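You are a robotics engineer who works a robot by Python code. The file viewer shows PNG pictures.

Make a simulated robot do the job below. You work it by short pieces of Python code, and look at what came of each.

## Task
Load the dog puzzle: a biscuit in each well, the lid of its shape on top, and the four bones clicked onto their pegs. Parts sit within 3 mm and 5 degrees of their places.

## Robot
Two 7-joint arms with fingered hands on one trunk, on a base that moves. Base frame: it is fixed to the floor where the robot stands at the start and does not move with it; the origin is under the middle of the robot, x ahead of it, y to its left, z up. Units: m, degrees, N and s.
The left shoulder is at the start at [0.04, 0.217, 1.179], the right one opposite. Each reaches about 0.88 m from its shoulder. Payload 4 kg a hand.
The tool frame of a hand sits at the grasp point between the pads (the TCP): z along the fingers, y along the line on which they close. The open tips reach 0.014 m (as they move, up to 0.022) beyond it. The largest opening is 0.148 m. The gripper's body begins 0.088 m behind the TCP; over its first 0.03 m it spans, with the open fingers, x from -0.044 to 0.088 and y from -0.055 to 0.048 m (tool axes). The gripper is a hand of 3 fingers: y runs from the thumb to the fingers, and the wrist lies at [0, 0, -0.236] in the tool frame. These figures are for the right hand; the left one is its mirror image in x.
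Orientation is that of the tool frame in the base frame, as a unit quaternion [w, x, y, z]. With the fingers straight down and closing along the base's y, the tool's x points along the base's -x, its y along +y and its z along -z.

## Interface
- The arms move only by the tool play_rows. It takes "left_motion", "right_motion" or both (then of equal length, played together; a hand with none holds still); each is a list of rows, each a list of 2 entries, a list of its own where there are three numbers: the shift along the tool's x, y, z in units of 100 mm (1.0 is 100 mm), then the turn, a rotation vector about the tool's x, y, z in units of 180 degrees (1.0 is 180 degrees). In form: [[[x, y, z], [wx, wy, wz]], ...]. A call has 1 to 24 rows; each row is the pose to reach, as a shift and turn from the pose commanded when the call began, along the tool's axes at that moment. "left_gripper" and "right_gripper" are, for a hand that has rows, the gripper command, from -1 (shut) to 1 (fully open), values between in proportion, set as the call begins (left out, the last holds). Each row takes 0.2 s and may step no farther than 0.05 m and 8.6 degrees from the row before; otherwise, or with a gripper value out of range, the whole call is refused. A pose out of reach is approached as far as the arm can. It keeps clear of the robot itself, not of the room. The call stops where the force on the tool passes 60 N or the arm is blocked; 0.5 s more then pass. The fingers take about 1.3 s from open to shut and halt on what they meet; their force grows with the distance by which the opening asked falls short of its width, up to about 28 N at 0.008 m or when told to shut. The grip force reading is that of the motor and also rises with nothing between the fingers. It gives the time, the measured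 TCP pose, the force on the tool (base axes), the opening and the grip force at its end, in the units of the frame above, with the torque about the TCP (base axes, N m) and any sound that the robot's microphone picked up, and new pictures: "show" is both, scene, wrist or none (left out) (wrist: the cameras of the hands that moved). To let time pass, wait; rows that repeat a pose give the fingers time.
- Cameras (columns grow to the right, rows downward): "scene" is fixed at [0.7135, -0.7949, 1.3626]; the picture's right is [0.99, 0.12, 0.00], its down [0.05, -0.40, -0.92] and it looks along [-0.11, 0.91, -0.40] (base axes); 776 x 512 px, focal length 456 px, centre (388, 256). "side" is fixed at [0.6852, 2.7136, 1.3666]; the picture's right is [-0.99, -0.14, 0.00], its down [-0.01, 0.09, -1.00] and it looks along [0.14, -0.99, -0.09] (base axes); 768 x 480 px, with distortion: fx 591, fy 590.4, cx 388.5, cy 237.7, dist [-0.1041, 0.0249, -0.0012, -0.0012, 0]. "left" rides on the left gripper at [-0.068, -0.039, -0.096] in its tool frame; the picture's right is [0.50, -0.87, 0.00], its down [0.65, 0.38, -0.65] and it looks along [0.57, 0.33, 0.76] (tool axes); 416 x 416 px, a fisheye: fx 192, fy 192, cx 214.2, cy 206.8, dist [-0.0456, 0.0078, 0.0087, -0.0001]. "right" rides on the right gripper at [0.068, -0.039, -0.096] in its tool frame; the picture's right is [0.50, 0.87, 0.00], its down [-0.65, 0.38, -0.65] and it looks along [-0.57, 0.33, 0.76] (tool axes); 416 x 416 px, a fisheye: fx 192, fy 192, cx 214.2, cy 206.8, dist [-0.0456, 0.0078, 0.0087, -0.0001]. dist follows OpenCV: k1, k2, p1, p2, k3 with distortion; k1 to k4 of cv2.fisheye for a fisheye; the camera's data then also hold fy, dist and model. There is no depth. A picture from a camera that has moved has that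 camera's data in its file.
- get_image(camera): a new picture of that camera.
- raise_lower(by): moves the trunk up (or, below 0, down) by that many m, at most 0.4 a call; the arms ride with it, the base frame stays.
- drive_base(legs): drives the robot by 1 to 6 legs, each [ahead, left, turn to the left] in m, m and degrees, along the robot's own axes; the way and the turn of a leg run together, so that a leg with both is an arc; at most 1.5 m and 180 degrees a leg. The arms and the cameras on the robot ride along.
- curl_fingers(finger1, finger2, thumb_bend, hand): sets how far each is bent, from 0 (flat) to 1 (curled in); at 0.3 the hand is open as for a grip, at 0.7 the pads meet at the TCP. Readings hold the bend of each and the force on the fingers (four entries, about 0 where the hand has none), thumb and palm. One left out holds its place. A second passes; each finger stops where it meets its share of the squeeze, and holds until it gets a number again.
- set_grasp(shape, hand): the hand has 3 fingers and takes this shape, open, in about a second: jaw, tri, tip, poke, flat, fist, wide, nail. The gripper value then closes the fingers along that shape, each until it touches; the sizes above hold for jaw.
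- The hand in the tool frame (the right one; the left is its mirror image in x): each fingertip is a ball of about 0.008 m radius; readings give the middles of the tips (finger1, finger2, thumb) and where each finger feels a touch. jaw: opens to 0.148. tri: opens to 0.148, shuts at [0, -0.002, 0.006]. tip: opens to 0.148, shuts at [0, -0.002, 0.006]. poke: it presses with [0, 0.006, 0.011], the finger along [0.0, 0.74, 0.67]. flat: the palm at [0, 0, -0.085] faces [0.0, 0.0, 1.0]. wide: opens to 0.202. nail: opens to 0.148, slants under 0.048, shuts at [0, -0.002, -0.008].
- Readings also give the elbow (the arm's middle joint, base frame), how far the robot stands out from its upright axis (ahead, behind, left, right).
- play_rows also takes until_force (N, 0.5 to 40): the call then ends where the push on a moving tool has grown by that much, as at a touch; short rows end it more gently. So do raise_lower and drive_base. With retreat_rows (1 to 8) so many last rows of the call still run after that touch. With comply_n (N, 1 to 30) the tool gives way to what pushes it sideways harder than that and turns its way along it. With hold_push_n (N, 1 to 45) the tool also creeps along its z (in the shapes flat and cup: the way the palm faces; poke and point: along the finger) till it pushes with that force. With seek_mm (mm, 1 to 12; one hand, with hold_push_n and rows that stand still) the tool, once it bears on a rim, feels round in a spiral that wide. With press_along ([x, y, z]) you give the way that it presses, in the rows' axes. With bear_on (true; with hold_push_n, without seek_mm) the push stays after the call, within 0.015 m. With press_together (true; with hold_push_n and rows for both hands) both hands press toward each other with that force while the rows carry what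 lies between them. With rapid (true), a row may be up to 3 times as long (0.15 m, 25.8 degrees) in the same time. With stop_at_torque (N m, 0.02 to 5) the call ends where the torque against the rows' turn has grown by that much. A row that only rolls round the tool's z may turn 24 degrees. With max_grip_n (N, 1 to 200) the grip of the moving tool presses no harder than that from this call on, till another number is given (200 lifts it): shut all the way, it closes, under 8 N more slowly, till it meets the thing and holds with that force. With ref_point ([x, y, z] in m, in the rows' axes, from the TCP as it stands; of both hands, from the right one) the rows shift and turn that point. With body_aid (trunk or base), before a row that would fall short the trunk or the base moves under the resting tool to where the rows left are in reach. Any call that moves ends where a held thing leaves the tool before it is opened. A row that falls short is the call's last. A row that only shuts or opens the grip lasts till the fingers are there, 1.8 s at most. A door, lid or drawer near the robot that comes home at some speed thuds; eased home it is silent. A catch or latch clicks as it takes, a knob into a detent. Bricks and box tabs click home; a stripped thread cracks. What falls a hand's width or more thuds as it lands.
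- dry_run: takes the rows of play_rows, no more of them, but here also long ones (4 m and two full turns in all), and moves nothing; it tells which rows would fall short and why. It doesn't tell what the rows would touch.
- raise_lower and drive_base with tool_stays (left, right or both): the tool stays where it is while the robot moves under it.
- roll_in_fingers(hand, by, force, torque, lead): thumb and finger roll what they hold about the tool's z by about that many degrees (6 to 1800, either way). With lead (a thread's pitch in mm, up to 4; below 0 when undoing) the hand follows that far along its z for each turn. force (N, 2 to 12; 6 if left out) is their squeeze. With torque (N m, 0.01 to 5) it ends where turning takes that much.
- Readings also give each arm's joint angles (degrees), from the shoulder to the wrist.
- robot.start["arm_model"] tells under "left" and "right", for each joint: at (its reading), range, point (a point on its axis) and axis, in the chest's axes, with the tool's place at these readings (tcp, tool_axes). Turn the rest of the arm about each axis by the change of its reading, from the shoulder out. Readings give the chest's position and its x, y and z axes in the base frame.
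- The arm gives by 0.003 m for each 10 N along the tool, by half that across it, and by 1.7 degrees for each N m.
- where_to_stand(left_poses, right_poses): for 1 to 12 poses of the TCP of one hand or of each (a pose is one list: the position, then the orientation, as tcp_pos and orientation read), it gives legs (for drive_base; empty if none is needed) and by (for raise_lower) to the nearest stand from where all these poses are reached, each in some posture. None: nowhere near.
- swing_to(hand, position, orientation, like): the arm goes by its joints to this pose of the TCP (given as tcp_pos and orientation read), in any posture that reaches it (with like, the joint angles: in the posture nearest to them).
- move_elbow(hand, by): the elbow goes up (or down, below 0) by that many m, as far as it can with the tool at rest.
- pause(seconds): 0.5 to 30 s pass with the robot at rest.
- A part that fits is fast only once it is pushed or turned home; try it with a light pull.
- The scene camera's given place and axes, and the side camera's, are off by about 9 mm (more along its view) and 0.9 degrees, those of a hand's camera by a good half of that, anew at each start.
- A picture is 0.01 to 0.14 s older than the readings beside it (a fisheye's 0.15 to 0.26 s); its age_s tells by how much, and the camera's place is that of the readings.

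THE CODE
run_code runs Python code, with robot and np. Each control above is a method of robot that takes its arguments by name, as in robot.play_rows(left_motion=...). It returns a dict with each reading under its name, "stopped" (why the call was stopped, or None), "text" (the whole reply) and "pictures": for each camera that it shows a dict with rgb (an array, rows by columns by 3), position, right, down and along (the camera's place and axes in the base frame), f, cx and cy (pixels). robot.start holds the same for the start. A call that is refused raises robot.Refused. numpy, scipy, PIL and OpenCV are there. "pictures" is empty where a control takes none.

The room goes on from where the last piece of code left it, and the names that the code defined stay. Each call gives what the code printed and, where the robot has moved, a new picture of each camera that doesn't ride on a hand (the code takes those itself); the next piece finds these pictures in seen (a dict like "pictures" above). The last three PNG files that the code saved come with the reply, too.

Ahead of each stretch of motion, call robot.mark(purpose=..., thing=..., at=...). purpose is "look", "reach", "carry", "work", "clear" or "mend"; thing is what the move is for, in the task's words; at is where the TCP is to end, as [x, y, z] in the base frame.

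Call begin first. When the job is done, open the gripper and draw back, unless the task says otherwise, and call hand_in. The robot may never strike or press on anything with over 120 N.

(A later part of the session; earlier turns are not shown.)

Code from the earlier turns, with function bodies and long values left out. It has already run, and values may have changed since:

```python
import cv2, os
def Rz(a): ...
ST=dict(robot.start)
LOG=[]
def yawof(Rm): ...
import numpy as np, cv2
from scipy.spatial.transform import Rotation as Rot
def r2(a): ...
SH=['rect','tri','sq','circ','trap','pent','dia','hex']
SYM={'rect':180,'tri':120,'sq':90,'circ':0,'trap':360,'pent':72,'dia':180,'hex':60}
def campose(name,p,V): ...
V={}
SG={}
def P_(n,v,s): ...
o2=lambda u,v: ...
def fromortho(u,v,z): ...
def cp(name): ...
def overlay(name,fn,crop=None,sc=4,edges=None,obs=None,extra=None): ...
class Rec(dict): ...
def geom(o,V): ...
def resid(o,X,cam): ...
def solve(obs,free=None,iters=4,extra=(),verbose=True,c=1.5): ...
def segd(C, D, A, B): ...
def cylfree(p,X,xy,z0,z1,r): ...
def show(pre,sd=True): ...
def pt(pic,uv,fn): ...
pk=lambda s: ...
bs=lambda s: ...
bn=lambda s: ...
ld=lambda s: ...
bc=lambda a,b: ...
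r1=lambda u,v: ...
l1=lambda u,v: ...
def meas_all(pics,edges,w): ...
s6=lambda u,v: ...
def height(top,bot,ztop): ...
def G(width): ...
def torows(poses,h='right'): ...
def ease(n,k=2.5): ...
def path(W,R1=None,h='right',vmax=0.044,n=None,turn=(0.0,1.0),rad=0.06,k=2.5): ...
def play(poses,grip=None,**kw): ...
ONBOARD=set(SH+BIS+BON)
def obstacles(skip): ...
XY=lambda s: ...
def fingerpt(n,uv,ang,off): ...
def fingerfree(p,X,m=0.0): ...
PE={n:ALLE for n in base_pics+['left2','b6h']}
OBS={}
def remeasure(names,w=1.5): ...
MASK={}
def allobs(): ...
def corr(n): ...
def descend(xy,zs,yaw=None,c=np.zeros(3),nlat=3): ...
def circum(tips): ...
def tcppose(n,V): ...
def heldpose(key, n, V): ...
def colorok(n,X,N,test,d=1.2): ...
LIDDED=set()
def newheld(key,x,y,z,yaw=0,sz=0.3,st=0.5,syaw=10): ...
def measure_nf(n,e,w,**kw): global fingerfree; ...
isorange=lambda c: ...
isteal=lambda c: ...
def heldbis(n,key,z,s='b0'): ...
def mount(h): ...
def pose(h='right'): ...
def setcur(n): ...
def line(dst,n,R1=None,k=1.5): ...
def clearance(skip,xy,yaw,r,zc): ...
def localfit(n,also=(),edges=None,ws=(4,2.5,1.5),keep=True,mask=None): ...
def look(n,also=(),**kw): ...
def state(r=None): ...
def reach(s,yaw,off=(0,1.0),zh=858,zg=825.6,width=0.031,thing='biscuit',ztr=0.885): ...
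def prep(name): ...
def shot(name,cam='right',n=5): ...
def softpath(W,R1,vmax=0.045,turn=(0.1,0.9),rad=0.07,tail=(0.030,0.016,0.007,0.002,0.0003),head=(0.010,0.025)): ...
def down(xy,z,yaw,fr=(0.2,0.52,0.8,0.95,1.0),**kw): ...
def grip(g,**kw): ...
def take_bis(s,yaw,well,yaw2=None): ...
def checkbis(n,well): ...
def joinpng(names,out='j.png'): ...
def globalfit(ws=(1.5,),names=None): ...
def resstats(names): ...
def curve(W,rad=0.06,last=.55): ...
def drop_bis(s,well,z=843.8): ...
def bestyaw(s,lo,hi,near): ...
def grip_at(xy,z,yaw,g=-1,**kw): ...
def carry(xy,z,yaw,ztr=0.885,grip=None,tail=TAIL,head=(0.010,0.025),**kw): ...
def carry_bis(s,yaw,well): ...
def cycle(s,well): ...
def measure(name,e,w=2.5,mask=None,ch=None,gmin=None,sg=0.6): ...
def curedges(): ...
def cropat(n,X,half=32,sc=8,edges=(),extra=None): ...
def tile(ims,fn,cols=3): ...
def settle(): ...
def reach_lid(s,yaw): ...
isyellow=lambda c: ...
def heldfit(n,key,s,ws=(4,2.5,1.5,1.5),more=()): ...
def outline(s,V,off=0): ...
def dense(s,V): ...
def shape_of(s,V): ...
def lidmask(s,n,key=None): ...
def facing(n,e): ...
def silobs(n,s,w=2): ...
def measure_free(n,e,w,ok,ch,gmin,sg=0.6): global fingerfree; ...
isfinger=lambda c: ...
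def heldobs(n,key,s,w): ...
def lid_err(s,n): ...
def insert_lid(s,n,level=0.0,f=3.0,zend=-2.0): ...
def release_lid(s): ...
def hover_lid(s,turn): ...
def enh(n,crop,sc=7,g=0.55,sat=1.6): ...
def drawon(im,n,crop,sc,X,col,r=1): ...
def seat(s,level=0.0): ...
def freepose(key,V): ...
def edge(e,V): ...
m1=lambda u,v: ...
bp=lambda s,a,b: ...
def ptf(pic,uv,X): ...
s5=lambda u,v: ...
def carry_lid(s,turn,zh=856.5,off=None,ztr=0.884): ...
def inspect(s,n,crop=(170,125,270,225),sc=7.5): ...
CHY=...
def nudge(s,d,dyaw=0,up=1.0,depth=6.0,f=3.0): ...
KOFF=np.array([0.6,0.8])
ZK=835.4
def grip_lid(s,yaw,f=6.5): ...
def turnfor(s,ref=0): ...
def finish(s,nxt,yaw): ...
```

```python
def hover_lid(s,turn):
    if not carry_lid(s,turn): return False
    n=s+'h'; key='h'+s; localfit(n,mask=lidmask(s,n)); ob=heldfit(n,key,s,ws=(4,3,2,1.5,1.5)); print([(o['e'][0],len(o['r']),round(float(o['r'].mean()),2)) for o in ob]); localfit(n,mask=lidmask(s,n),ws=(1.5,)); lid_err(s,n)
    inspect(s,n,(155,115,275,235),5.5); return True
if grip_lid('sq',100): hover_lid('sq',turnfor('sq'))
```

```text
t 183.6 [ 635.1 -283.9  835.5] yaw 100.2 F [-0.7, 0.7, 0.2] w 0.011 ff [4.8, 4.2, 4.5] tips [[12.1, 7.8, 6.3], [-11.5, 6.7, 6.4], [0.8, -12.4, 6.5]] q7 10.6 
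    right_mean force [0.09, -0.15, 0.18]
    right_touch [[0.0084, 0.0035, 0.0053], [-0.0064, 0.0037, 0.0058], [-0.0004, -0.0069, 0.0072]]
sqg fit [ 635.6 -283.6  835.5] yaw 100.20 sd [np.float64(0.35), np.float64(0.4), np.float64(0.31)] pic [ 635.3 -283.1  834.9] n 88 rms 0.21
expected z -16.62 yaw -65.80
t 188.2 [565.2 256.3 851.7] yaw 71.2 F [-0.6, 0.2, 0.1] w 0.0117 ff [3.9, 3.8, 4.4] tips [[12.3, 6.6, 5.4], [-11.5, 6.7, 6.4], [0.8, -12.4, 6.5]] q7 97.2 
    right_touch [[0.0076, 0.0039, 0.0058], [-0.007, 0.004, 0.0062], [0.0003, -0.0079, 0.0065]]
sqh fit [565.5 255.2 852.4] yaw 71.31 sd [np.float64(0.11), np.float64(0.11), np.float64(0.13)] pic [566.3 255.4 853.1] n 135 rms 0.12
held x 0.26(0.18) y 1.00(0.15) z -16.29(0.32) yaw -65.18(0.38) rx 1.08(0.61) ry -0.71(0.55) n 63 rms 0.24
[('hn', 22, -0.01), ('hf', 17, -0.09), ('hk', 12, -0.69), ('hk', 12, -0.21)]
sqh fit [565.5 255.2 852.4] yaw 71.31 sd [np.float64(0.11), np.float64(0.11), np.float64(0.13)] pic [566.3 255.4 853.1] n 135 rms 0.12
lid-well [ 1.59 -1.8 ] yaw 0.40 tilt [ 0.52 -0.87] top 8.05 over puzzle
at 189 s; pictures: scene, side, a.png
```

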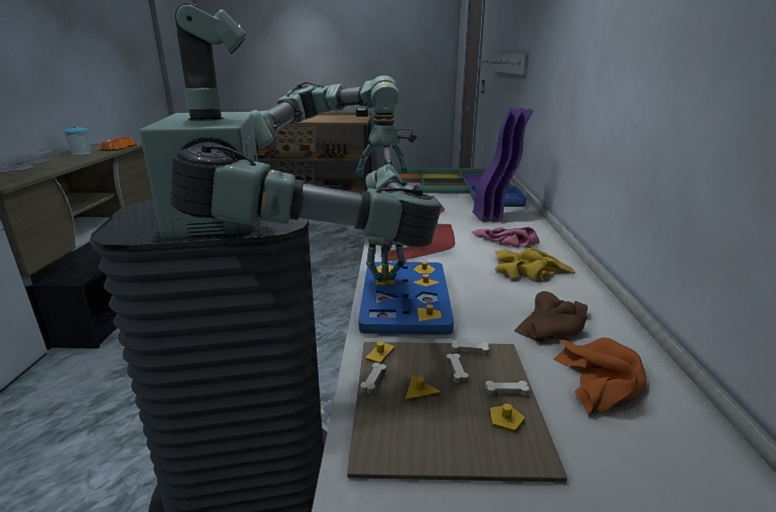

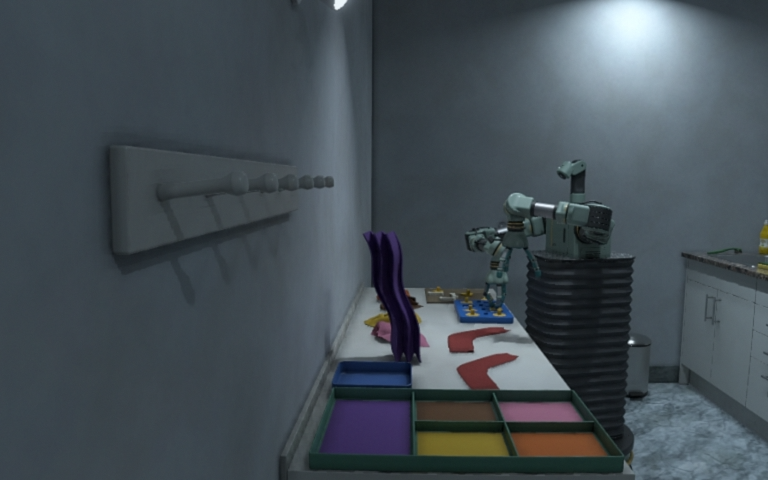

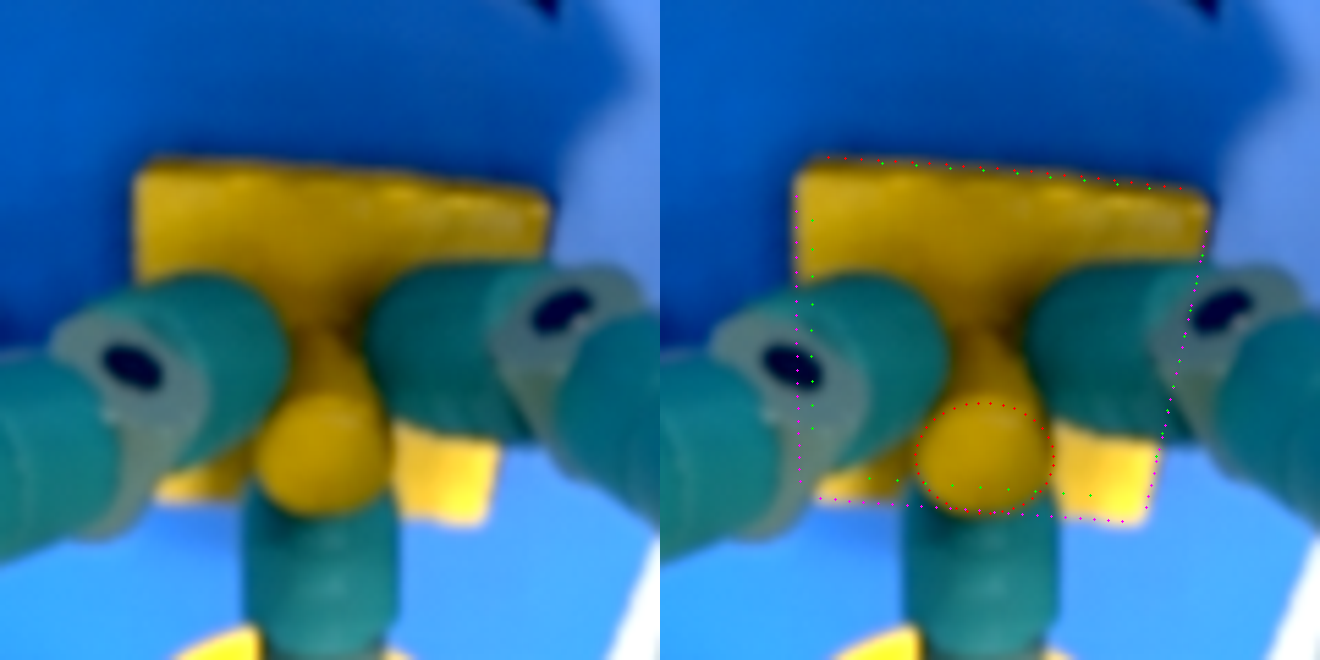

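```python
def insert_lid(s,n,level=0.0,f=3.0,zend=-1.6):
    d,y,b,M=lid_err(s,n); p0,R0=pose(); top=heldpose('h'+s,n,V)[0][2]*1000-V['pz.z']
    rv=level*np.cross(M[:,2],[0,0,1.]); D=Rz(-y)@Rot.from_rotvec(rv).as_matrix(); p1=b+D@(p0-b)-np.r_[d,0]/1000
    hs=[min(top,max(8.4,(top+8.4)/2-1)),7.6,6.5,5.0,3.2,1.4,-0.2,-1.2,zend]
    return play([(p1+[0,0,(h-top)/1000],D@R0) for h in hs],until_force=f)
def seat(s,level=0.0):
    r=insert_lid(s,s+'h',level); n=s+'i'; shot(n,n=5); prep(n); localfit(n,mask=lidmask(s,n))
    top=heldpose('h'+s,n,V)[0][2]*1000-V['pz.z']; print('lid top over puzzle %.2f'%top)
    overlay(n,'a.png',(150,115,280,245),4.5,edges=[]); return top<1.3
_cl=carry_lid
def carry_lid(s,turn): return _cl(s,turn,zh=858)
finish('sq','pent',71)
```

```text
lid-well [ 1.59 -1.8 ] yaw 0.40 tilt [ 0.52 -0.87] top 8.05 over puzzle
t 190.7 [563.8 259.2 843.5] yaw 70.7 F [1.4, -0.5, 2.5] w 0.0118 ff [4.4, 4.0, 5.6] tips [[12.3, 6.6, 5.4], [-11.5, 6.7, 6.4], [0.8, -12.4, 6.5]] q7 97.8 
    right_touch [[0.0084, 0.0038, 0.0052], [-0.0063, 0.0043, 0.0069], [-0.0006, -0.008, 0.0062]]
sqi fit [564.3 257.  844.2] yaw 70.78 sd [np.float64(0.1), np.float64(0.11), np.float64(0.13)] pic [565.3 256.8 845. ] n 133 rms 0.17
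lid top over puzzle -0.12
True
t 191.9 [563.6 257.8 842.2] yaw 70.7 F [0.5, 0.6, 0.5] w 0.0289 ff [0.0, 0.1, 0.0] tips [[20.0, 10.9, 6.0], [-19.4, 11.5, 6.9], [-0.3, -22.2, 5.9]] q7 97.8 
    right_mean force [0.08, -0.1, 1.46]
sqr fit [564.2 257.1 842.5] yaw 70.80 sd [np.float64(0.1), np.float64(0.1), np.float64(0.12)] pic [563.3 258.1 842.8] n 138 rms 0.17
insq.x 0.36(0.35)  insq.y 0.26(0.19)  insq.yaw 0.03(0.67)  insq.z -0.05(0.28)
t 196.7 [ 829.5 -195.6  837.8] yaw 71.4 F [-1.1, 1.3, 0.6] w 0.0289 ff [0.1, 0.0, 0.0] tips [[20.0, 10.9, 6.0], [-19.4, 11.5, 6.9], [-0.3, -22.2, 5.9]] q7 27.2 
pentd fit [ 830.7 -194.9  837.8] yaw 71.31 sd [np.float64(0.15), np.float64(0.18), np.float64(0.22)] pic [ 830.9 -194.6  839.1] n 161 rms 0.26
pent.x 828.18(0.06)  pent.y -195.16(0.06)  pent.yaw 38.43(0.30)
off in hand [-1.05  2.27]
True
at 197 s; pictures: scene, side, j.png
```

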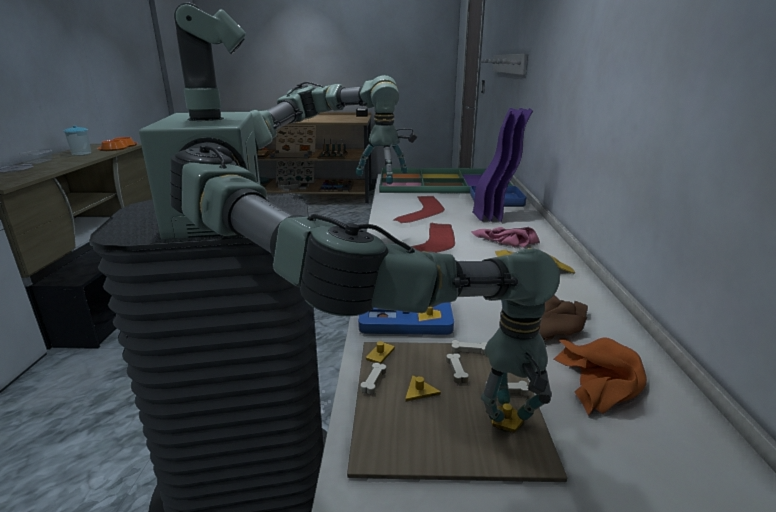

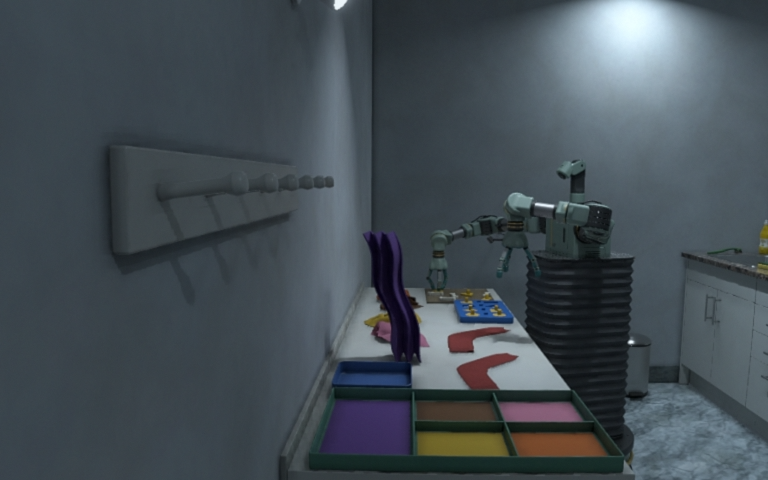

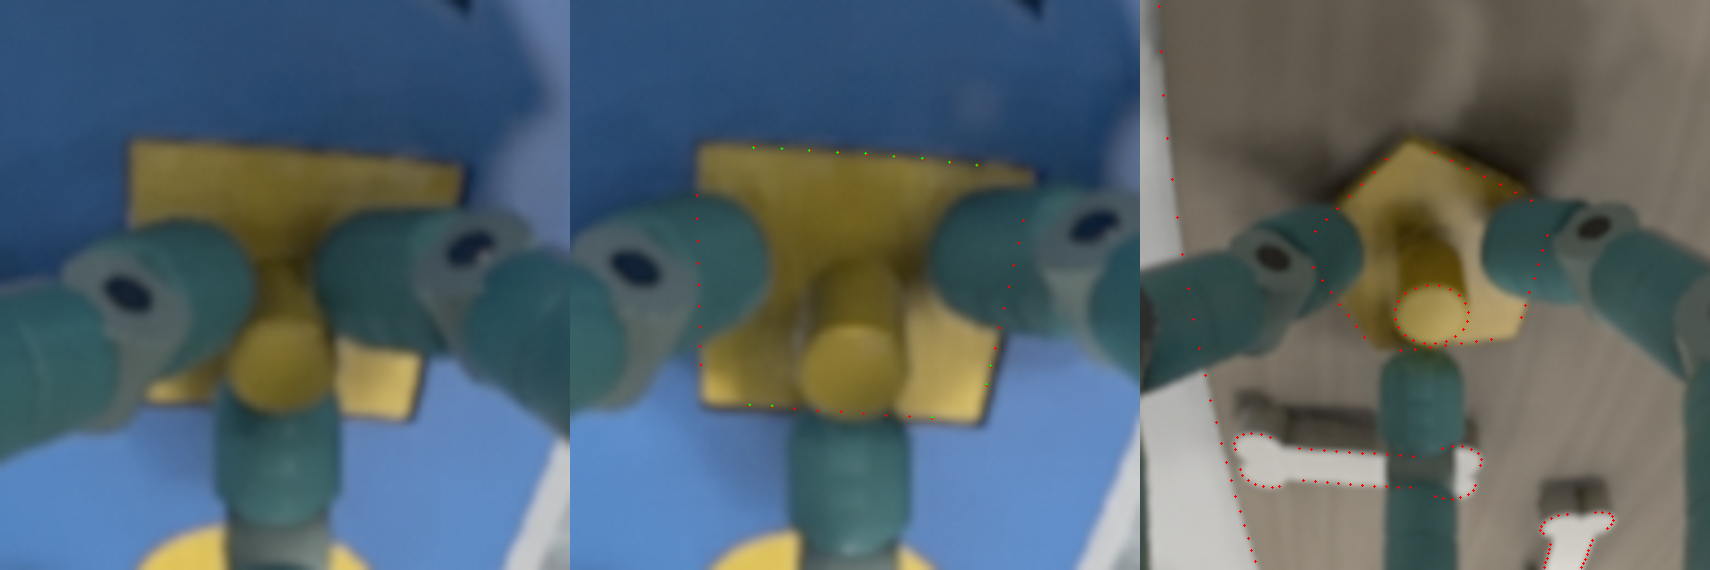

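```python
def carry_lid(s,turn): return _cl(s,turn,zh=858,ztr=0.889)
if grip_lid('pent',71): hover_lid('pent',turnfor('pent',30))
```

```text
t 198.4 [ 827.9 -196.3  835.7] yaw 70.9 F [0.4, -0.1, 0.4] w 0.0124 ff [5.6, 5.7, 5.5] tips [[13.1, 7.1, 5.5], [-12.0, 5.8, 4.8], [-0.2, -12.9, 6.1]] q7 28.2 
    right_mean force [-0.07, -0.59, 0.27]
    right_touch [[0.0075, 0.0052, 0.0054], [-0.0071, 0.004, 0.0049], [0.0001, -0.0076, 0.0061]]
pentg fit [ 828.2 -195.6  836. ] yaw 70.81 sd [np.float64(0.19), np.float64(0.28), np.float64(0.23)] pic [ 828.6 -196.   835.5] n 138 rms 0.23
expected z -17.14 yaw -32.38
t 202.7 [679.3 186.4 854.3] yaw 110.0 F [0.0, 0.3, -0.3] w 0.0125 ff [5.3, 5.6, 5.3] tips [[13.1, 7.1, 5.5], [-12.3, 7.1, 4.3], [-0.2, -12.9, 6.1]] q7 43.0 
    right_touch [[0.0073, 0.0049, 0.006], [-0.0068, 0.0045, 0.0043], [-0.0006, -0.0075, 0.0049]]
penth fit [680.2 186.9 854.8] yaw 110.11 sd [np.float64(0.12), np.float64(0.15), np.float64(0.16)] pic [680.6 186.7 855.7] n 155 rms 0.32
held x -0.09(0.17) y 1.63(0.14) z -16.95(0.32) yaw -34.07(0.53) rx -0.11(0.55) ry -0.24(0.63) n 62 rms 0.30
[('hn', 29, -0.01), ('hf', 9, -0.02), ('hk', 12, -0.37), ('hk', 12, -0.36)]
penth fit [680.2 186.9 854.8] yaw 110.11 sd [np.float64(0.12), np.float64(0.15), np.float64(0.16)] pic [680.6 186.7 855.7] n 155 rms 0.32
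lid-well [ 0.06 -0.7 ] yaw -1.69 tilt [ 0.46 -0.11] top 9.82 over puzzle
at 203 s; pictures: scene, side, a.png
```

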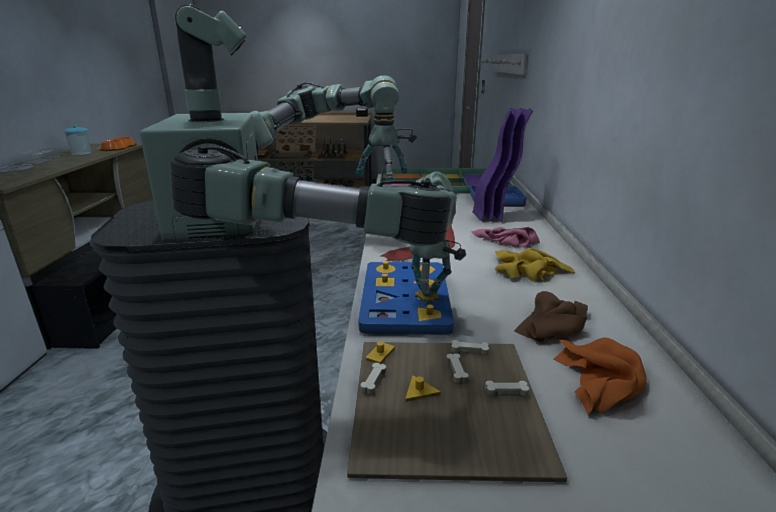

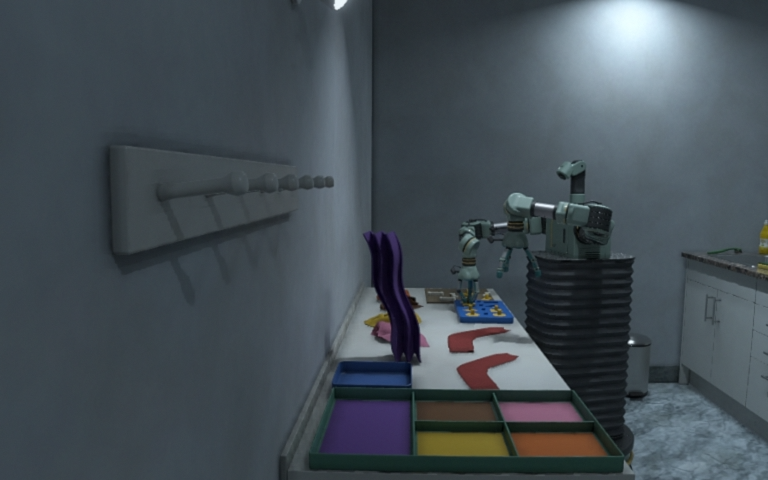

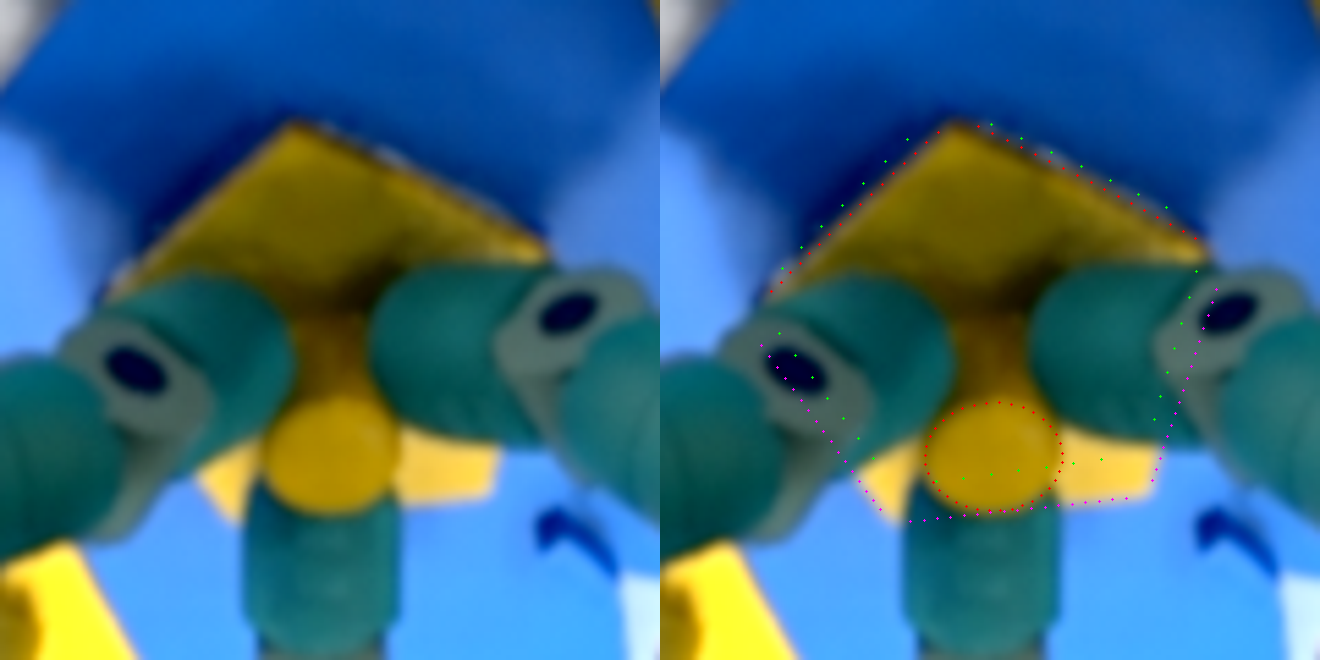

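```python
def refit_placed(cur):
    names=[n for n in OBS if any(e[0]=='placed' for e in PE[n]) and not n.endswith('i')]
    for it in range(2):
        remeasure(names,1.5); solve([o for n in names for o in OBS[n]],free=lambda k:k.startswith(('in','pic.')),iters=2,verbose=False)
    print(' '.join('%s(%.1f,%.1f,%.1f deg,z %.1f)'%(s,V['in'+s+'.x'],V['in'+s+'.y'],V['in'+s+'.yaw'],V['in'+s+'.z']+V['in.z']) for s in SH if s in LIDDED)); localfit(cur,ws=(1.5,),mask=MASK.get(cur),edges=PE[cur])
refit_placed('penth')
finish('pent','tri',110)
```

```text
sq(0.3,0.1,-0.1 deg,z -0.1) circ(-0.2,0.2,0.0 deg,z -0.1) trap(-0.1,-0.1,1.1 deg,z -0.2) dia(0.0,0.2,1.0 deg,z -0.1) hex(0.3,-0.2,-0.0 deg,z -0.2)
penth fit [680.2 186.7 855.1] yaw 110.03 sd [np.float64(0.11), np.float64(0.13), np.float64(0.15)] pic [680.6 186.7 855.7] n 156 rms 0.18
lid-well [ 0.1  -0.91] yaw -1.78 tilt [ 0.41 -0.17] top 10.07 over puzzle
t 205.4 [678.9 188.3 845.4] yaw 111.8 F [0.3, -1.0, 1.5] w 0.0122 ff [5.7, 5.3, 5.9] tips [[13.1, 7.1, 5.5], [-12.3, 7.1, 4.3], [0.1, -13.3, 4.7]] q7 41.8 
    right_touch [[0.0085, 0.0051, 0.0057], [-0.0086, 0.0042, 0.0058], [-0.0004, -0.0066, 0.0058]]
penti fit [679.6 187.3 845. ] yaw 111.91 sd [np.float64(0.11), np.float64(0.12), np.float64(0.15)] pic [680.3 187.2 845.8] n 140 rms 0.17
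lid top over puzzle -0.06
True
t 206.6 [679.1 188.8 843.8] yaw 111.8 F [0.3, 0.7, -0.2] w 0.0284 ff [0.0, 0.0, 0.0] tips [[18.0, 10.6, 6.0], [-19.0, 11.0, 6.2], [0.1, -21.6, 6.1]] q7 41.9 
    right_mean force [0.25, -0.05, 0.55]
pentr fit [679.4 187.5 844.3] yaw 111.90 sd [np.float64(0.1), np.float64(0.12), np.float64(0.15)] pic [679.4 187.9 844.5] n 154 rms 0.20
inpent.x -0.62(0.23)  inpent.y 0.49(0.21)  inpent.yaw 0.34(0.87)  inpent.z -0.07(0.28)
t 210.3 [ 680.2 -142.5  835.6] yaw 110.1 F [-0.4, -0.1, 0.2] w 0.0285 ff [0.0, 0.0, 0.0] tips [[18.0, 10.6, 6.0], [-19.0, 11.0, 6.2], [0.1, -21.6, 6.1]] q7 20.4 
trid fit [ 681.5 -141.8  836.9] yaw 109.99 sd [np.float64(0.13), np.float64(0.15), np.float64(0.13)] pic [ 681.6 -142.5  837.1] n 151 rms 0.18
tri.x 680.10(0.06)  tri.y -142.10(0.05)  tri.yaw -6.44(0.15)
off in hand [0.16 1.44]
True
at 211 s; pictures: scene, side, j.png
```

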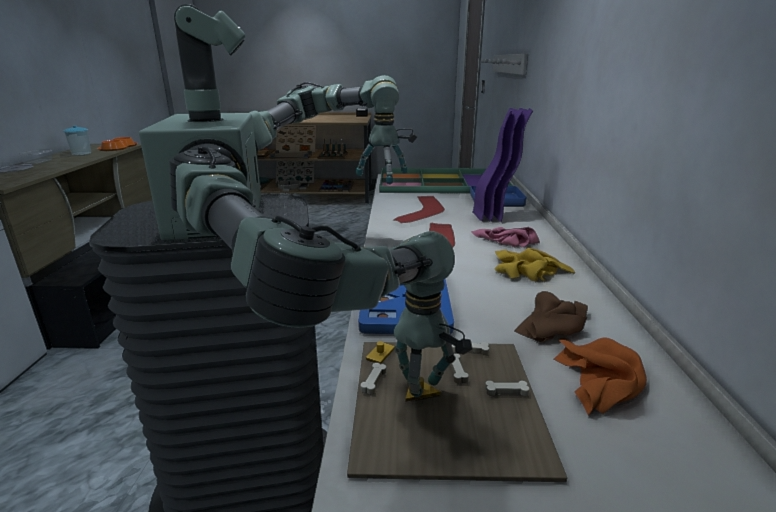

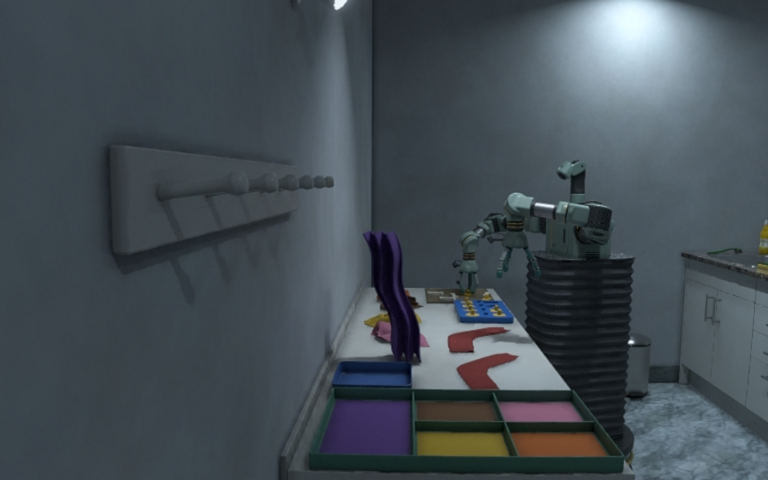

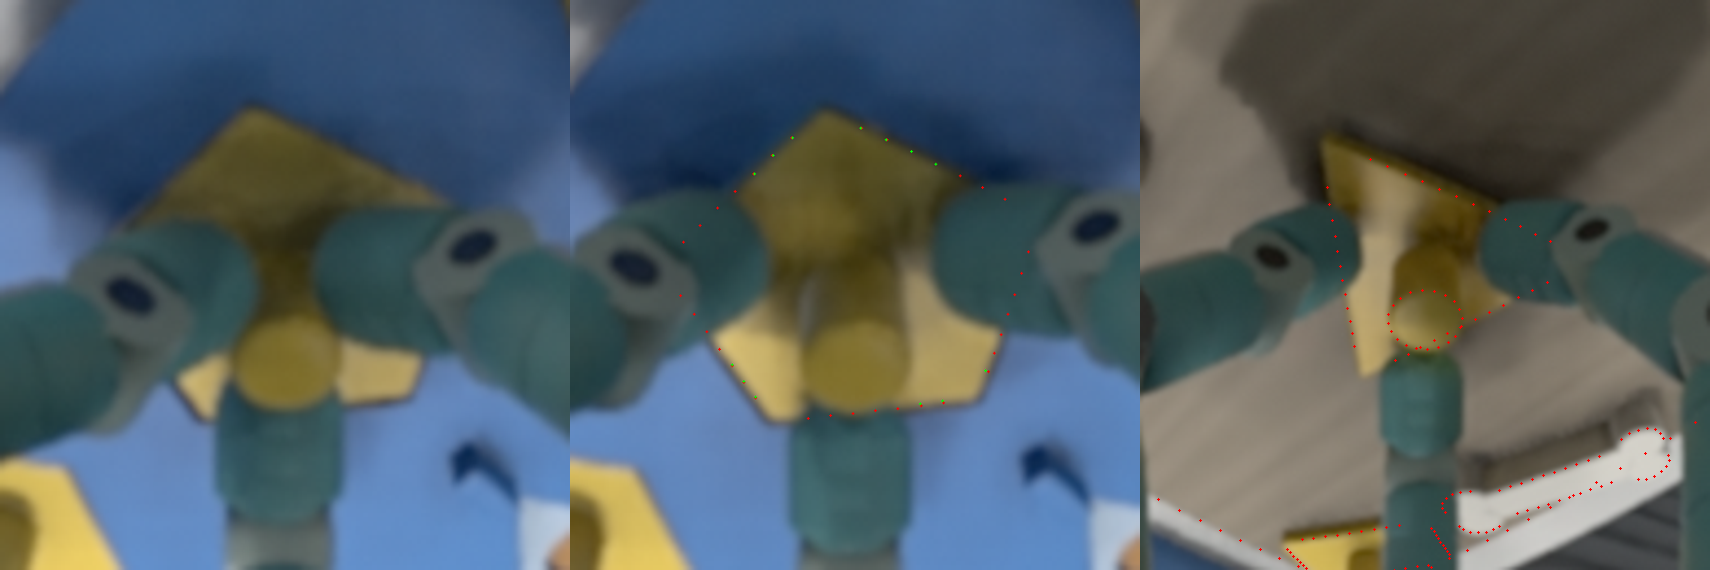

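```python
if grip_lid('tri',110):
    if hover_lid('tri',turnfor('tri')): refit_placed('trih'); lid_err('tri','trih')
```

```text
t 212.1 [ 681.1 -141.4  835.3] yaw 110.0 F [0.1, -0.4, 1.2] w 0.0114 ff [5.7, 5.5, 5.6] tips [[11.9, 6.0, 5.4], [-11.6, 7.3, 5.8], [0.5, -12.9, 5.4]] q7 20.7 
    right_mean force [0.25, 0.1, 0.34]
    right_touch [[0.0073, 0.0037, 0.0061], [-0.0072, 0.0051, 0.0059], [0.0005, -0.0066, 0.0058]]
trig fit [ 681.3 -142.3  835.5] yaw 109.98 sd [np.float64(0.15), np.float64(0.21), np.float64(0.14)] pic [ 681.2 -142.9  835.3] n 133 rms 0.17
expected z -16.64 yaw -116.42
t 216.0 [570.6 177.6 857.4] yaw 122.0 F [1.2, -0.3, -0.8] w 0.012 ff [5.8, 5.8, 5.3] tips [[10.8, 6.1, 6.0], [-13.5, 7.6, 6.4], [0.5, -12.9, 5.4]] q7 52.0 
    right_touch [[0.0063, 0.0037, 0.0064], [-0.0077, 0.0049, 0.0062], [-0.0002, -0.0078, 0.0059]]
trih fit [571.9 176.1 857.5] yaw 121.93 sd [np.float64(0.11), np.float64(0.1), np.float64(0.11)] pic [572.6 174.7 857.1] n 177 rms 0.25
held x 0.71(0.21) y 1.09(0.15) z -16.43(0.39) yaw -118.05(0.30) rx -0.01(0.67) ry 0.46(0.73) n 52 rms 0.28
[('hn', 16, -0.03), ('hf', 13, -0.0), ('hk', 12, -0.16), ('hk', 11, -0.51)]
trih fit [571.9 176.1 857.5] yaw 121.93 sd [np.float64(0.11), np.float64(0.1), np.float64(0.11)] pic [572.6 174.7 857.1] n 177 rms 0.26
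lid-well [-0.66  0.01] yaw -1.84 tilt [-0.2   0.24] top 13.00 over puzzle
sq(0.4,0.1,-0.1 deg,z -0.2) circ(-0.3,0.2,0.0 deg,z -0.2) trap(-0.1,-0.3,0.8 deg,z -0.2) pent(-0.3,0.2,-0.2 deg,z -0.3) dia(-0.1,0.3,1.0 deg,z -0.1) hex(0.2,-0.2,0.0 deg,z -0.1)
trih fit [572.  176.  857.6] yaw 121.92 sd [np.float64(0.11), np.float64(0.1), np.float64(0.11)] pic [572.6 174.7 857.1] n 176 rms 0.18
lid-well [-0.59 -0.07] yaw -1.86 tilt [-0.21  0.22] top 13.05 over puzzle
at 217 s; pictures: scene, side, a.png
```

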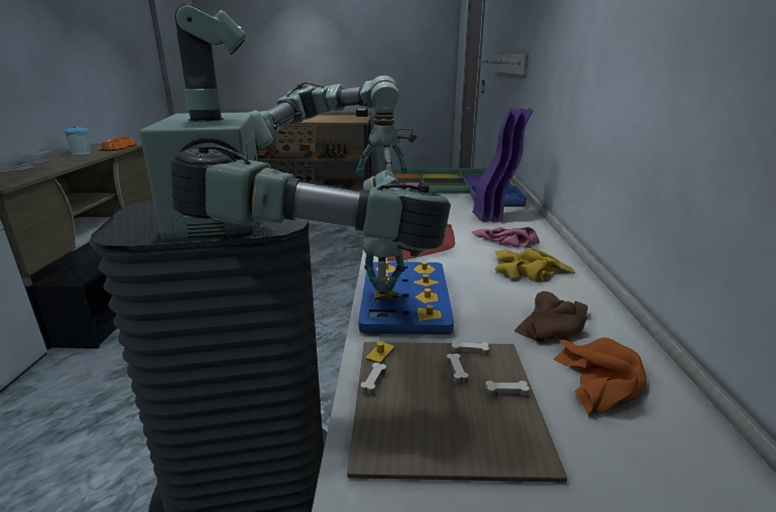

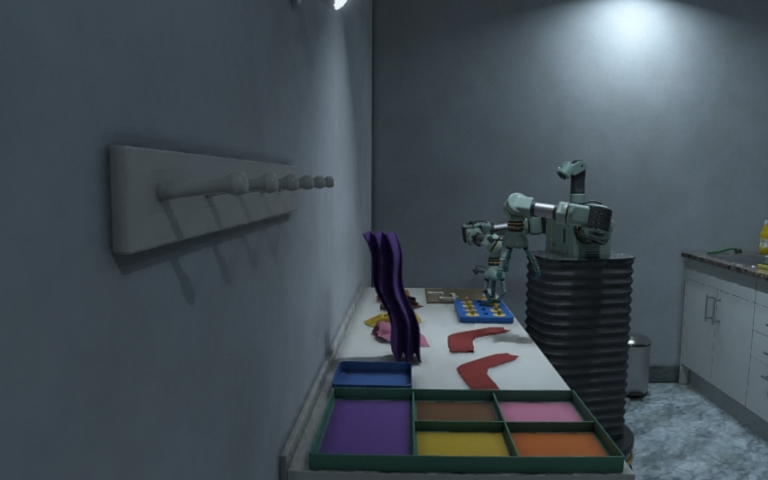

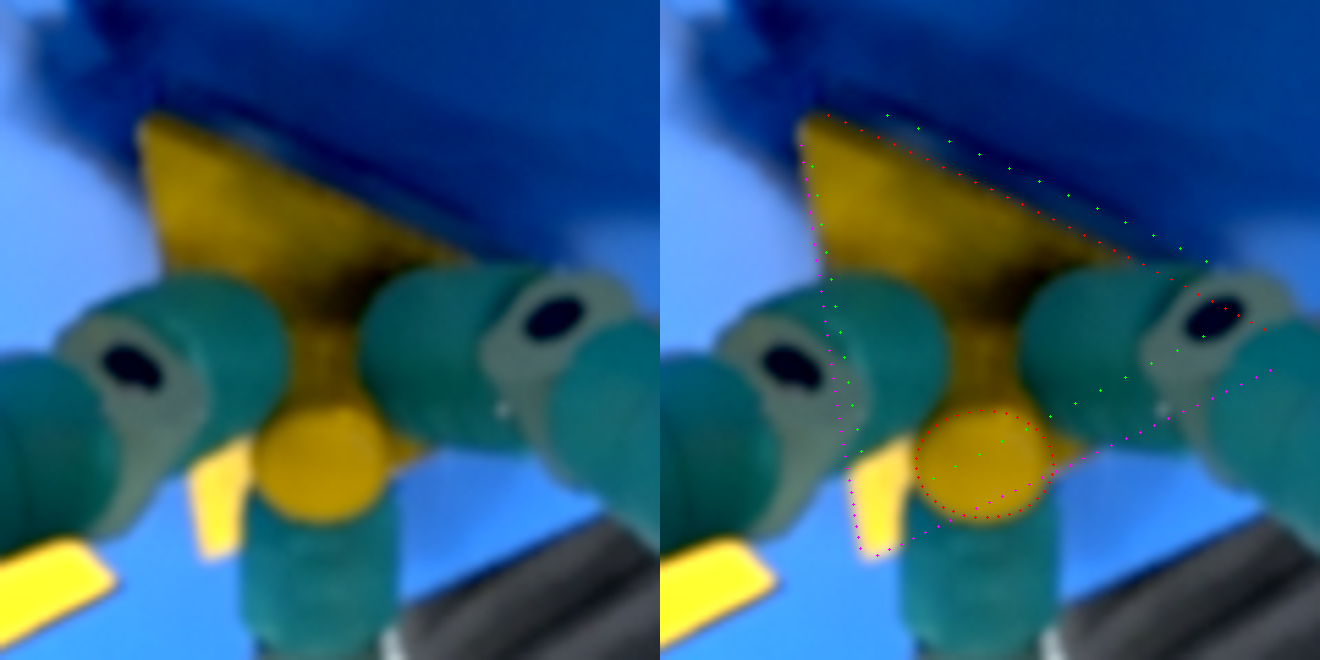

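```python
finish('tri','rect',124)
```

```text
lid-well [-0.59 -0.07] yaw -1.86 tilt [-0.21  0.22] top 13.05 over puzzle
t 218.5 [571.7 175.5 843.9] yaw 124.1 F [0.5, 0.7, 3.0] w 0.0129 ff [6.4, 6.1, 5.9] tips [[12.1, 7.0, 6.0], [-12.1, 6.9, 5.7], [-0.2, -13.5, 5.2]] q7 50.3 
    right_touch [[0.0061, 0.0047, 0.0065], [-0.0066, 0.0054, 0.0055], [0.0, -0.0068, 0.005]]
trii fit [572.2 175.8 844.4] yaw 123.99 sd [np.float64(0.09), np.float64(0.09), np.float64(0.1)] pic [572.3 176.4 844.7] n 164 rms 0.19
lid top over puzzle -0.07
True
t 219.7 [570.9 175.7 843.5] yaw 124.1 F [0.8, 0.2, -1.1] w 0.0287 ff [0.0, 0.0, 0.0] tips [[19.2, 10.7, 6.1], [-18.5, 10.6, 6.2], [-0.6, -22.6, 6.0]] q7 50.3 
    right_mean force [0.38, -0.05, 1.35]
trir fit [571.9 175.7 842.5] yaw 124.00 sd [np.float64(0.09), np.float64(0.09), np.float64(0.1)] pic [571.6 175.1 844. ] n 157 rms 0.19
intri.x -0.69(0.27)  intri.y 0.11(0.19)  intri.yaw 0.84(0.55)  intri.z -0.07(0.28)
t 222.7 [595.7 -40.7 838.1] yaw 124.2 F [0.3, -1.0, -0.5] w 0.0288 ff [0.0, 0.1, 0.0] tips [[19.2, 10.7, 6.1], [-18.5, 10.6, 6.2], [-0.6, -22.6, 6.0]] q7 35.0 
rectd fit [595.5 -39.6 837.8] yaw 124.03 sd [np.float64(0.13), np.float64(0.17), np.float64(0.17)] pic [595.9 -40.1 838.5] n 118 rms 0.39
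rect.x 593.76(0.06)  rect.y -39.12(0.06)  rect.yaw 68.81(0.26)
off in hand [1.39 1.17]
True
at 223 s; pictures: scene, side, j.png
```

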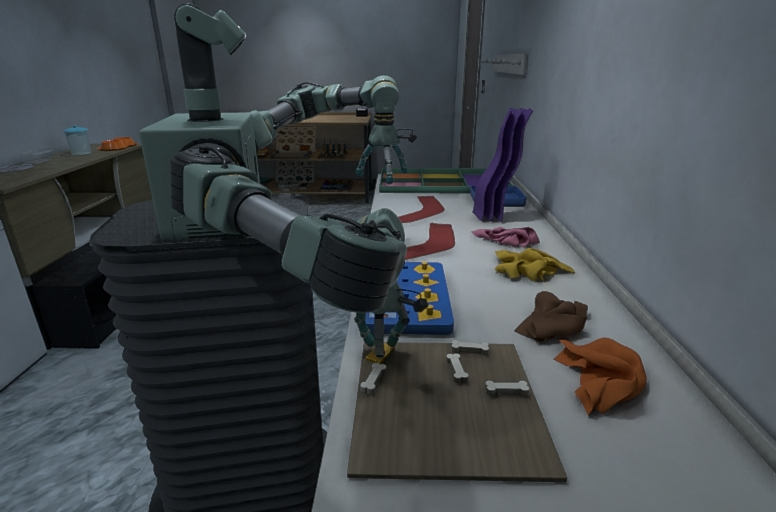

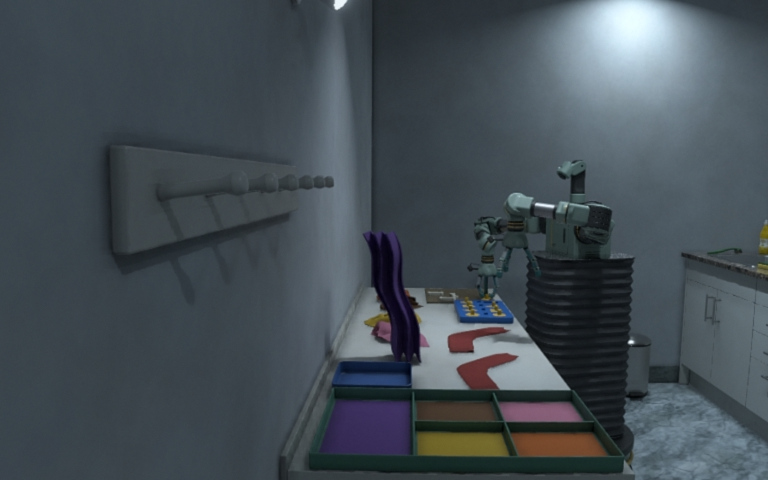

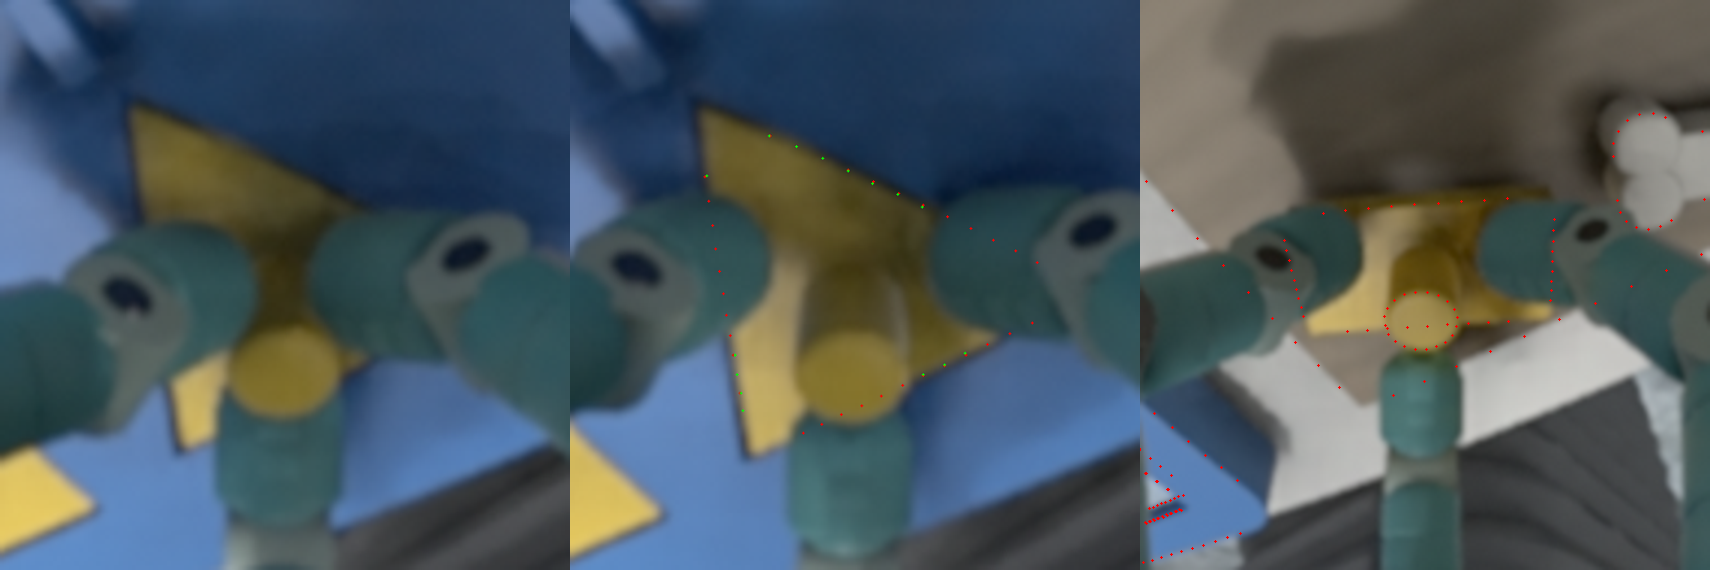

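```python
def carry_lid(s,turn): return _cl(s,turn,zh=857,ztr=0.882)
if grip_lid('rect',124):
    if hover_lid('rect',turnfor('rect')): refit_placed('recth'); lid_err('rect','recth')
```

```text
t 224.9 [594.5 -39.  837.6] yaw 124.1 F [-0.2, 0.6, -0.3] w 0.0131 ff [5.9, 6.0, 5.4] tips [[12.1, 7.6, 5.9], [-11.6, 5.6, 5.4], [0.1, -14.4, 4.4]] q7 35.4 
    right_mean force [-0.19, -0.21, 0.34]
    right_touch [[0.0064, 0.0039, 0.0057], [-0.0053, 0.0041, 0.0065], [0.0002, -0.0081, 0.0048]]
rectg fit [594.3 -39.  835.7] yaw 124.03 sd [np.float64(0.14), np.float64(0.18), np.float64(0.18)] pic [594.5 -39.2 835.9] n 96 rms 0.45
expected z -16.75 yaw -55.22
t 228.2 [578.6  94.3 857.3] yaw 60.9 F [0.3, 0.4, -0.2] w 0.0131 ff [5.7, 5.9, 5.4] tips [[12.1, 7.6, 5.9], [-11.6, 5.6, 5.4], [0.1, -14.4, 4.4]] q7 103.2 
    right_touch [[0.0068, 0.0038, 0.0063], [-0.006, 0.0042, 0.0056], [0.0004, -0.0074, 0.0053]]
recth fit [579.1  93.1 856.8] yaw 60.92 sd [np.float64(0.18), np.float64(0.2), np.float64(0.23)] pic [579.3  94.8 857.7] n 125 rms 0.19
held x -0.28(0.39) y -0.21(0.48) z -16.73(0.44) yaw -55.14(0.70) rx -0.65(1.17) ry 0.99(0.95) n 43 rms 0.18
[('hn', 22, -0.06), ('hk', 11, 0.22), ('hk', 10, 0.05)]
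recth fit [579.1  93.2 856.8] yaw 60.92 sd [np.float64(0.18), np.float64(0.2), np.float64(0.23)] pic [579.3  94.8 857.7] n 125 rms 0.19
lid-well [-0.15 -2.04] yaw 0.05 tilt [-0.29  1.18] top 11.98 over puzzle
tri(-0.5,0.1,1.1 deg,z -0.1) sq(0.4,0.1,-0.2 deg,z -0.1) circ(-0.2,0.2,0.0 deg,z -0.1) trap(0.2,-0.1,1.0 deg,z 0.2) pent(-0.2,0.2,-0.2 deg,z -0.3) dia(-0.2,0.3,1.1 deg,z -0.1) hex(0.2,-0.2,-0.1 deg,z -0.1)
recth fit [579.3  93.2 856.9] yaw 60.96 sd [np.float64(0.17), np.float64(0.19), np.float64(0.22)] pic [579.3  94.8 857.7] n 124 rms 0.14
lid-well [ 0.02 -2.  ] yaw 0.09 tilt [-0.27  1.2 ] top 12.09 over puzzle
at 229 s; pictures: scene, side, a.png
```

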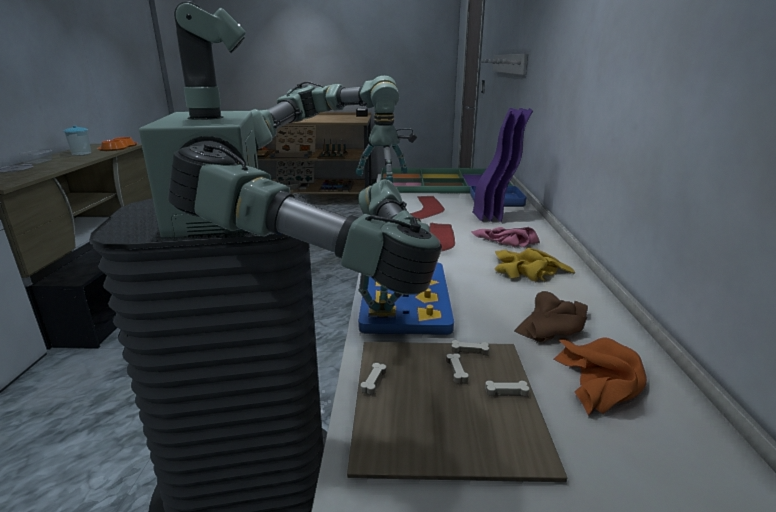

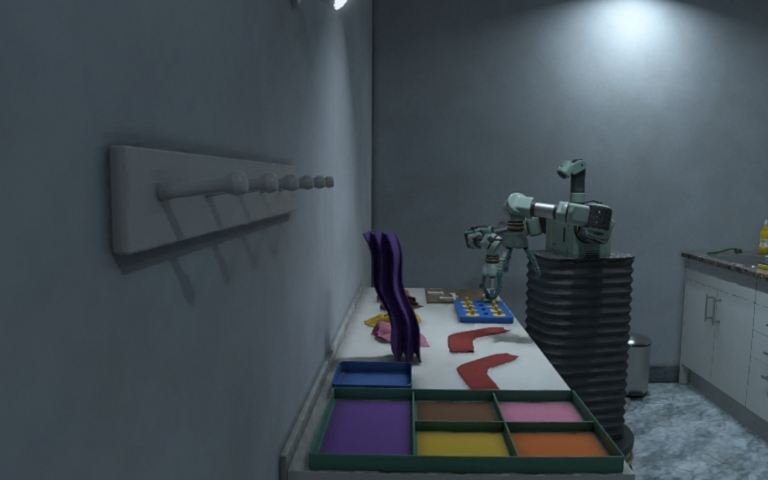

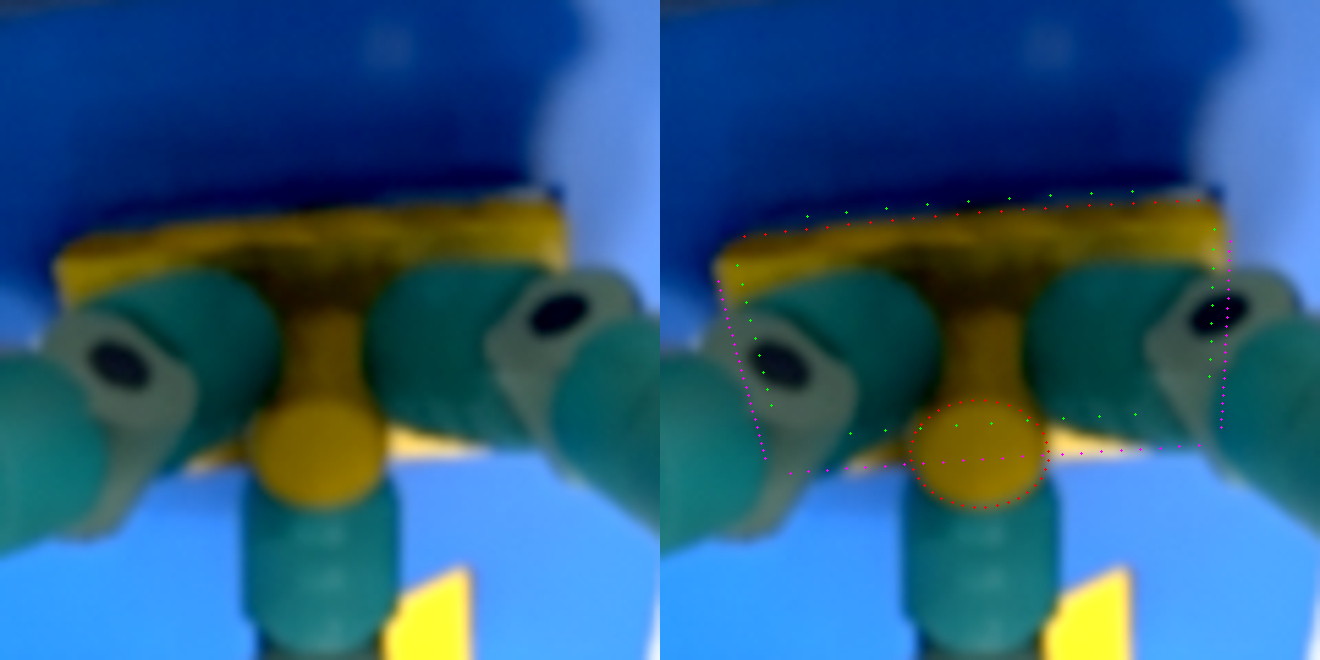

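```python
n='recth'; key='hrect'; e=('hf',(key,'rect',n))
for w in(2.5,2,1.5):
    p,X,N,face,mm=facing(n,e); o,M=heldpose(key,n,V)
    ok=(face>=0)&cylfree(p,X,o[:2]*1000,o[2]*1000,o[2]*1000+20,9.0)&colorok(n,X,N,isyellow,1.0)&~colorok(n,X,N,isyellow,-3)&~colorok(n,X,N,isfinger,-3)
    ex=measure_free(n,e,w,ok,CHY,2.5); ob=heldfit(n,key,'rect',ws=(1.5,),more=[ex])
print(ex['idx'],ex['r'].round(1)); lid_err('rect',n); inspect('rect',n,(155,115,275,235),5.5)
```

```text
held x -0.21(0.22) y -0.27(0.19) z -16.66(0.38) yaw -55.18(0.55) rx -0.40(0.78) ry 0.62(0.71) n 43 rms 0.22
held x -0.20(0.22) y -0.27(0.19) z -16.64(0.37) yaw -55.15(0.55) rx -0.29(0.77) ry 0.57(0.70) n 44 rms 0.19
held x -0.19(0.22) y -0.27(0.19) z -16.69(0.37) yaw -55.15(0.55) rx -0.38(0.78) ry 0.66(0.71) n 44 rms 0.19
[ 0  1 36 37 64 65] [ 0.1  0.1 -0.3 -0.5  0.1  0.2]
lid-well [ 0.1  -1.92] yaw 0.08 tilt [-0.19  0.77] top 12.13 over puzzle
at 229 s; pictures: a.png
```

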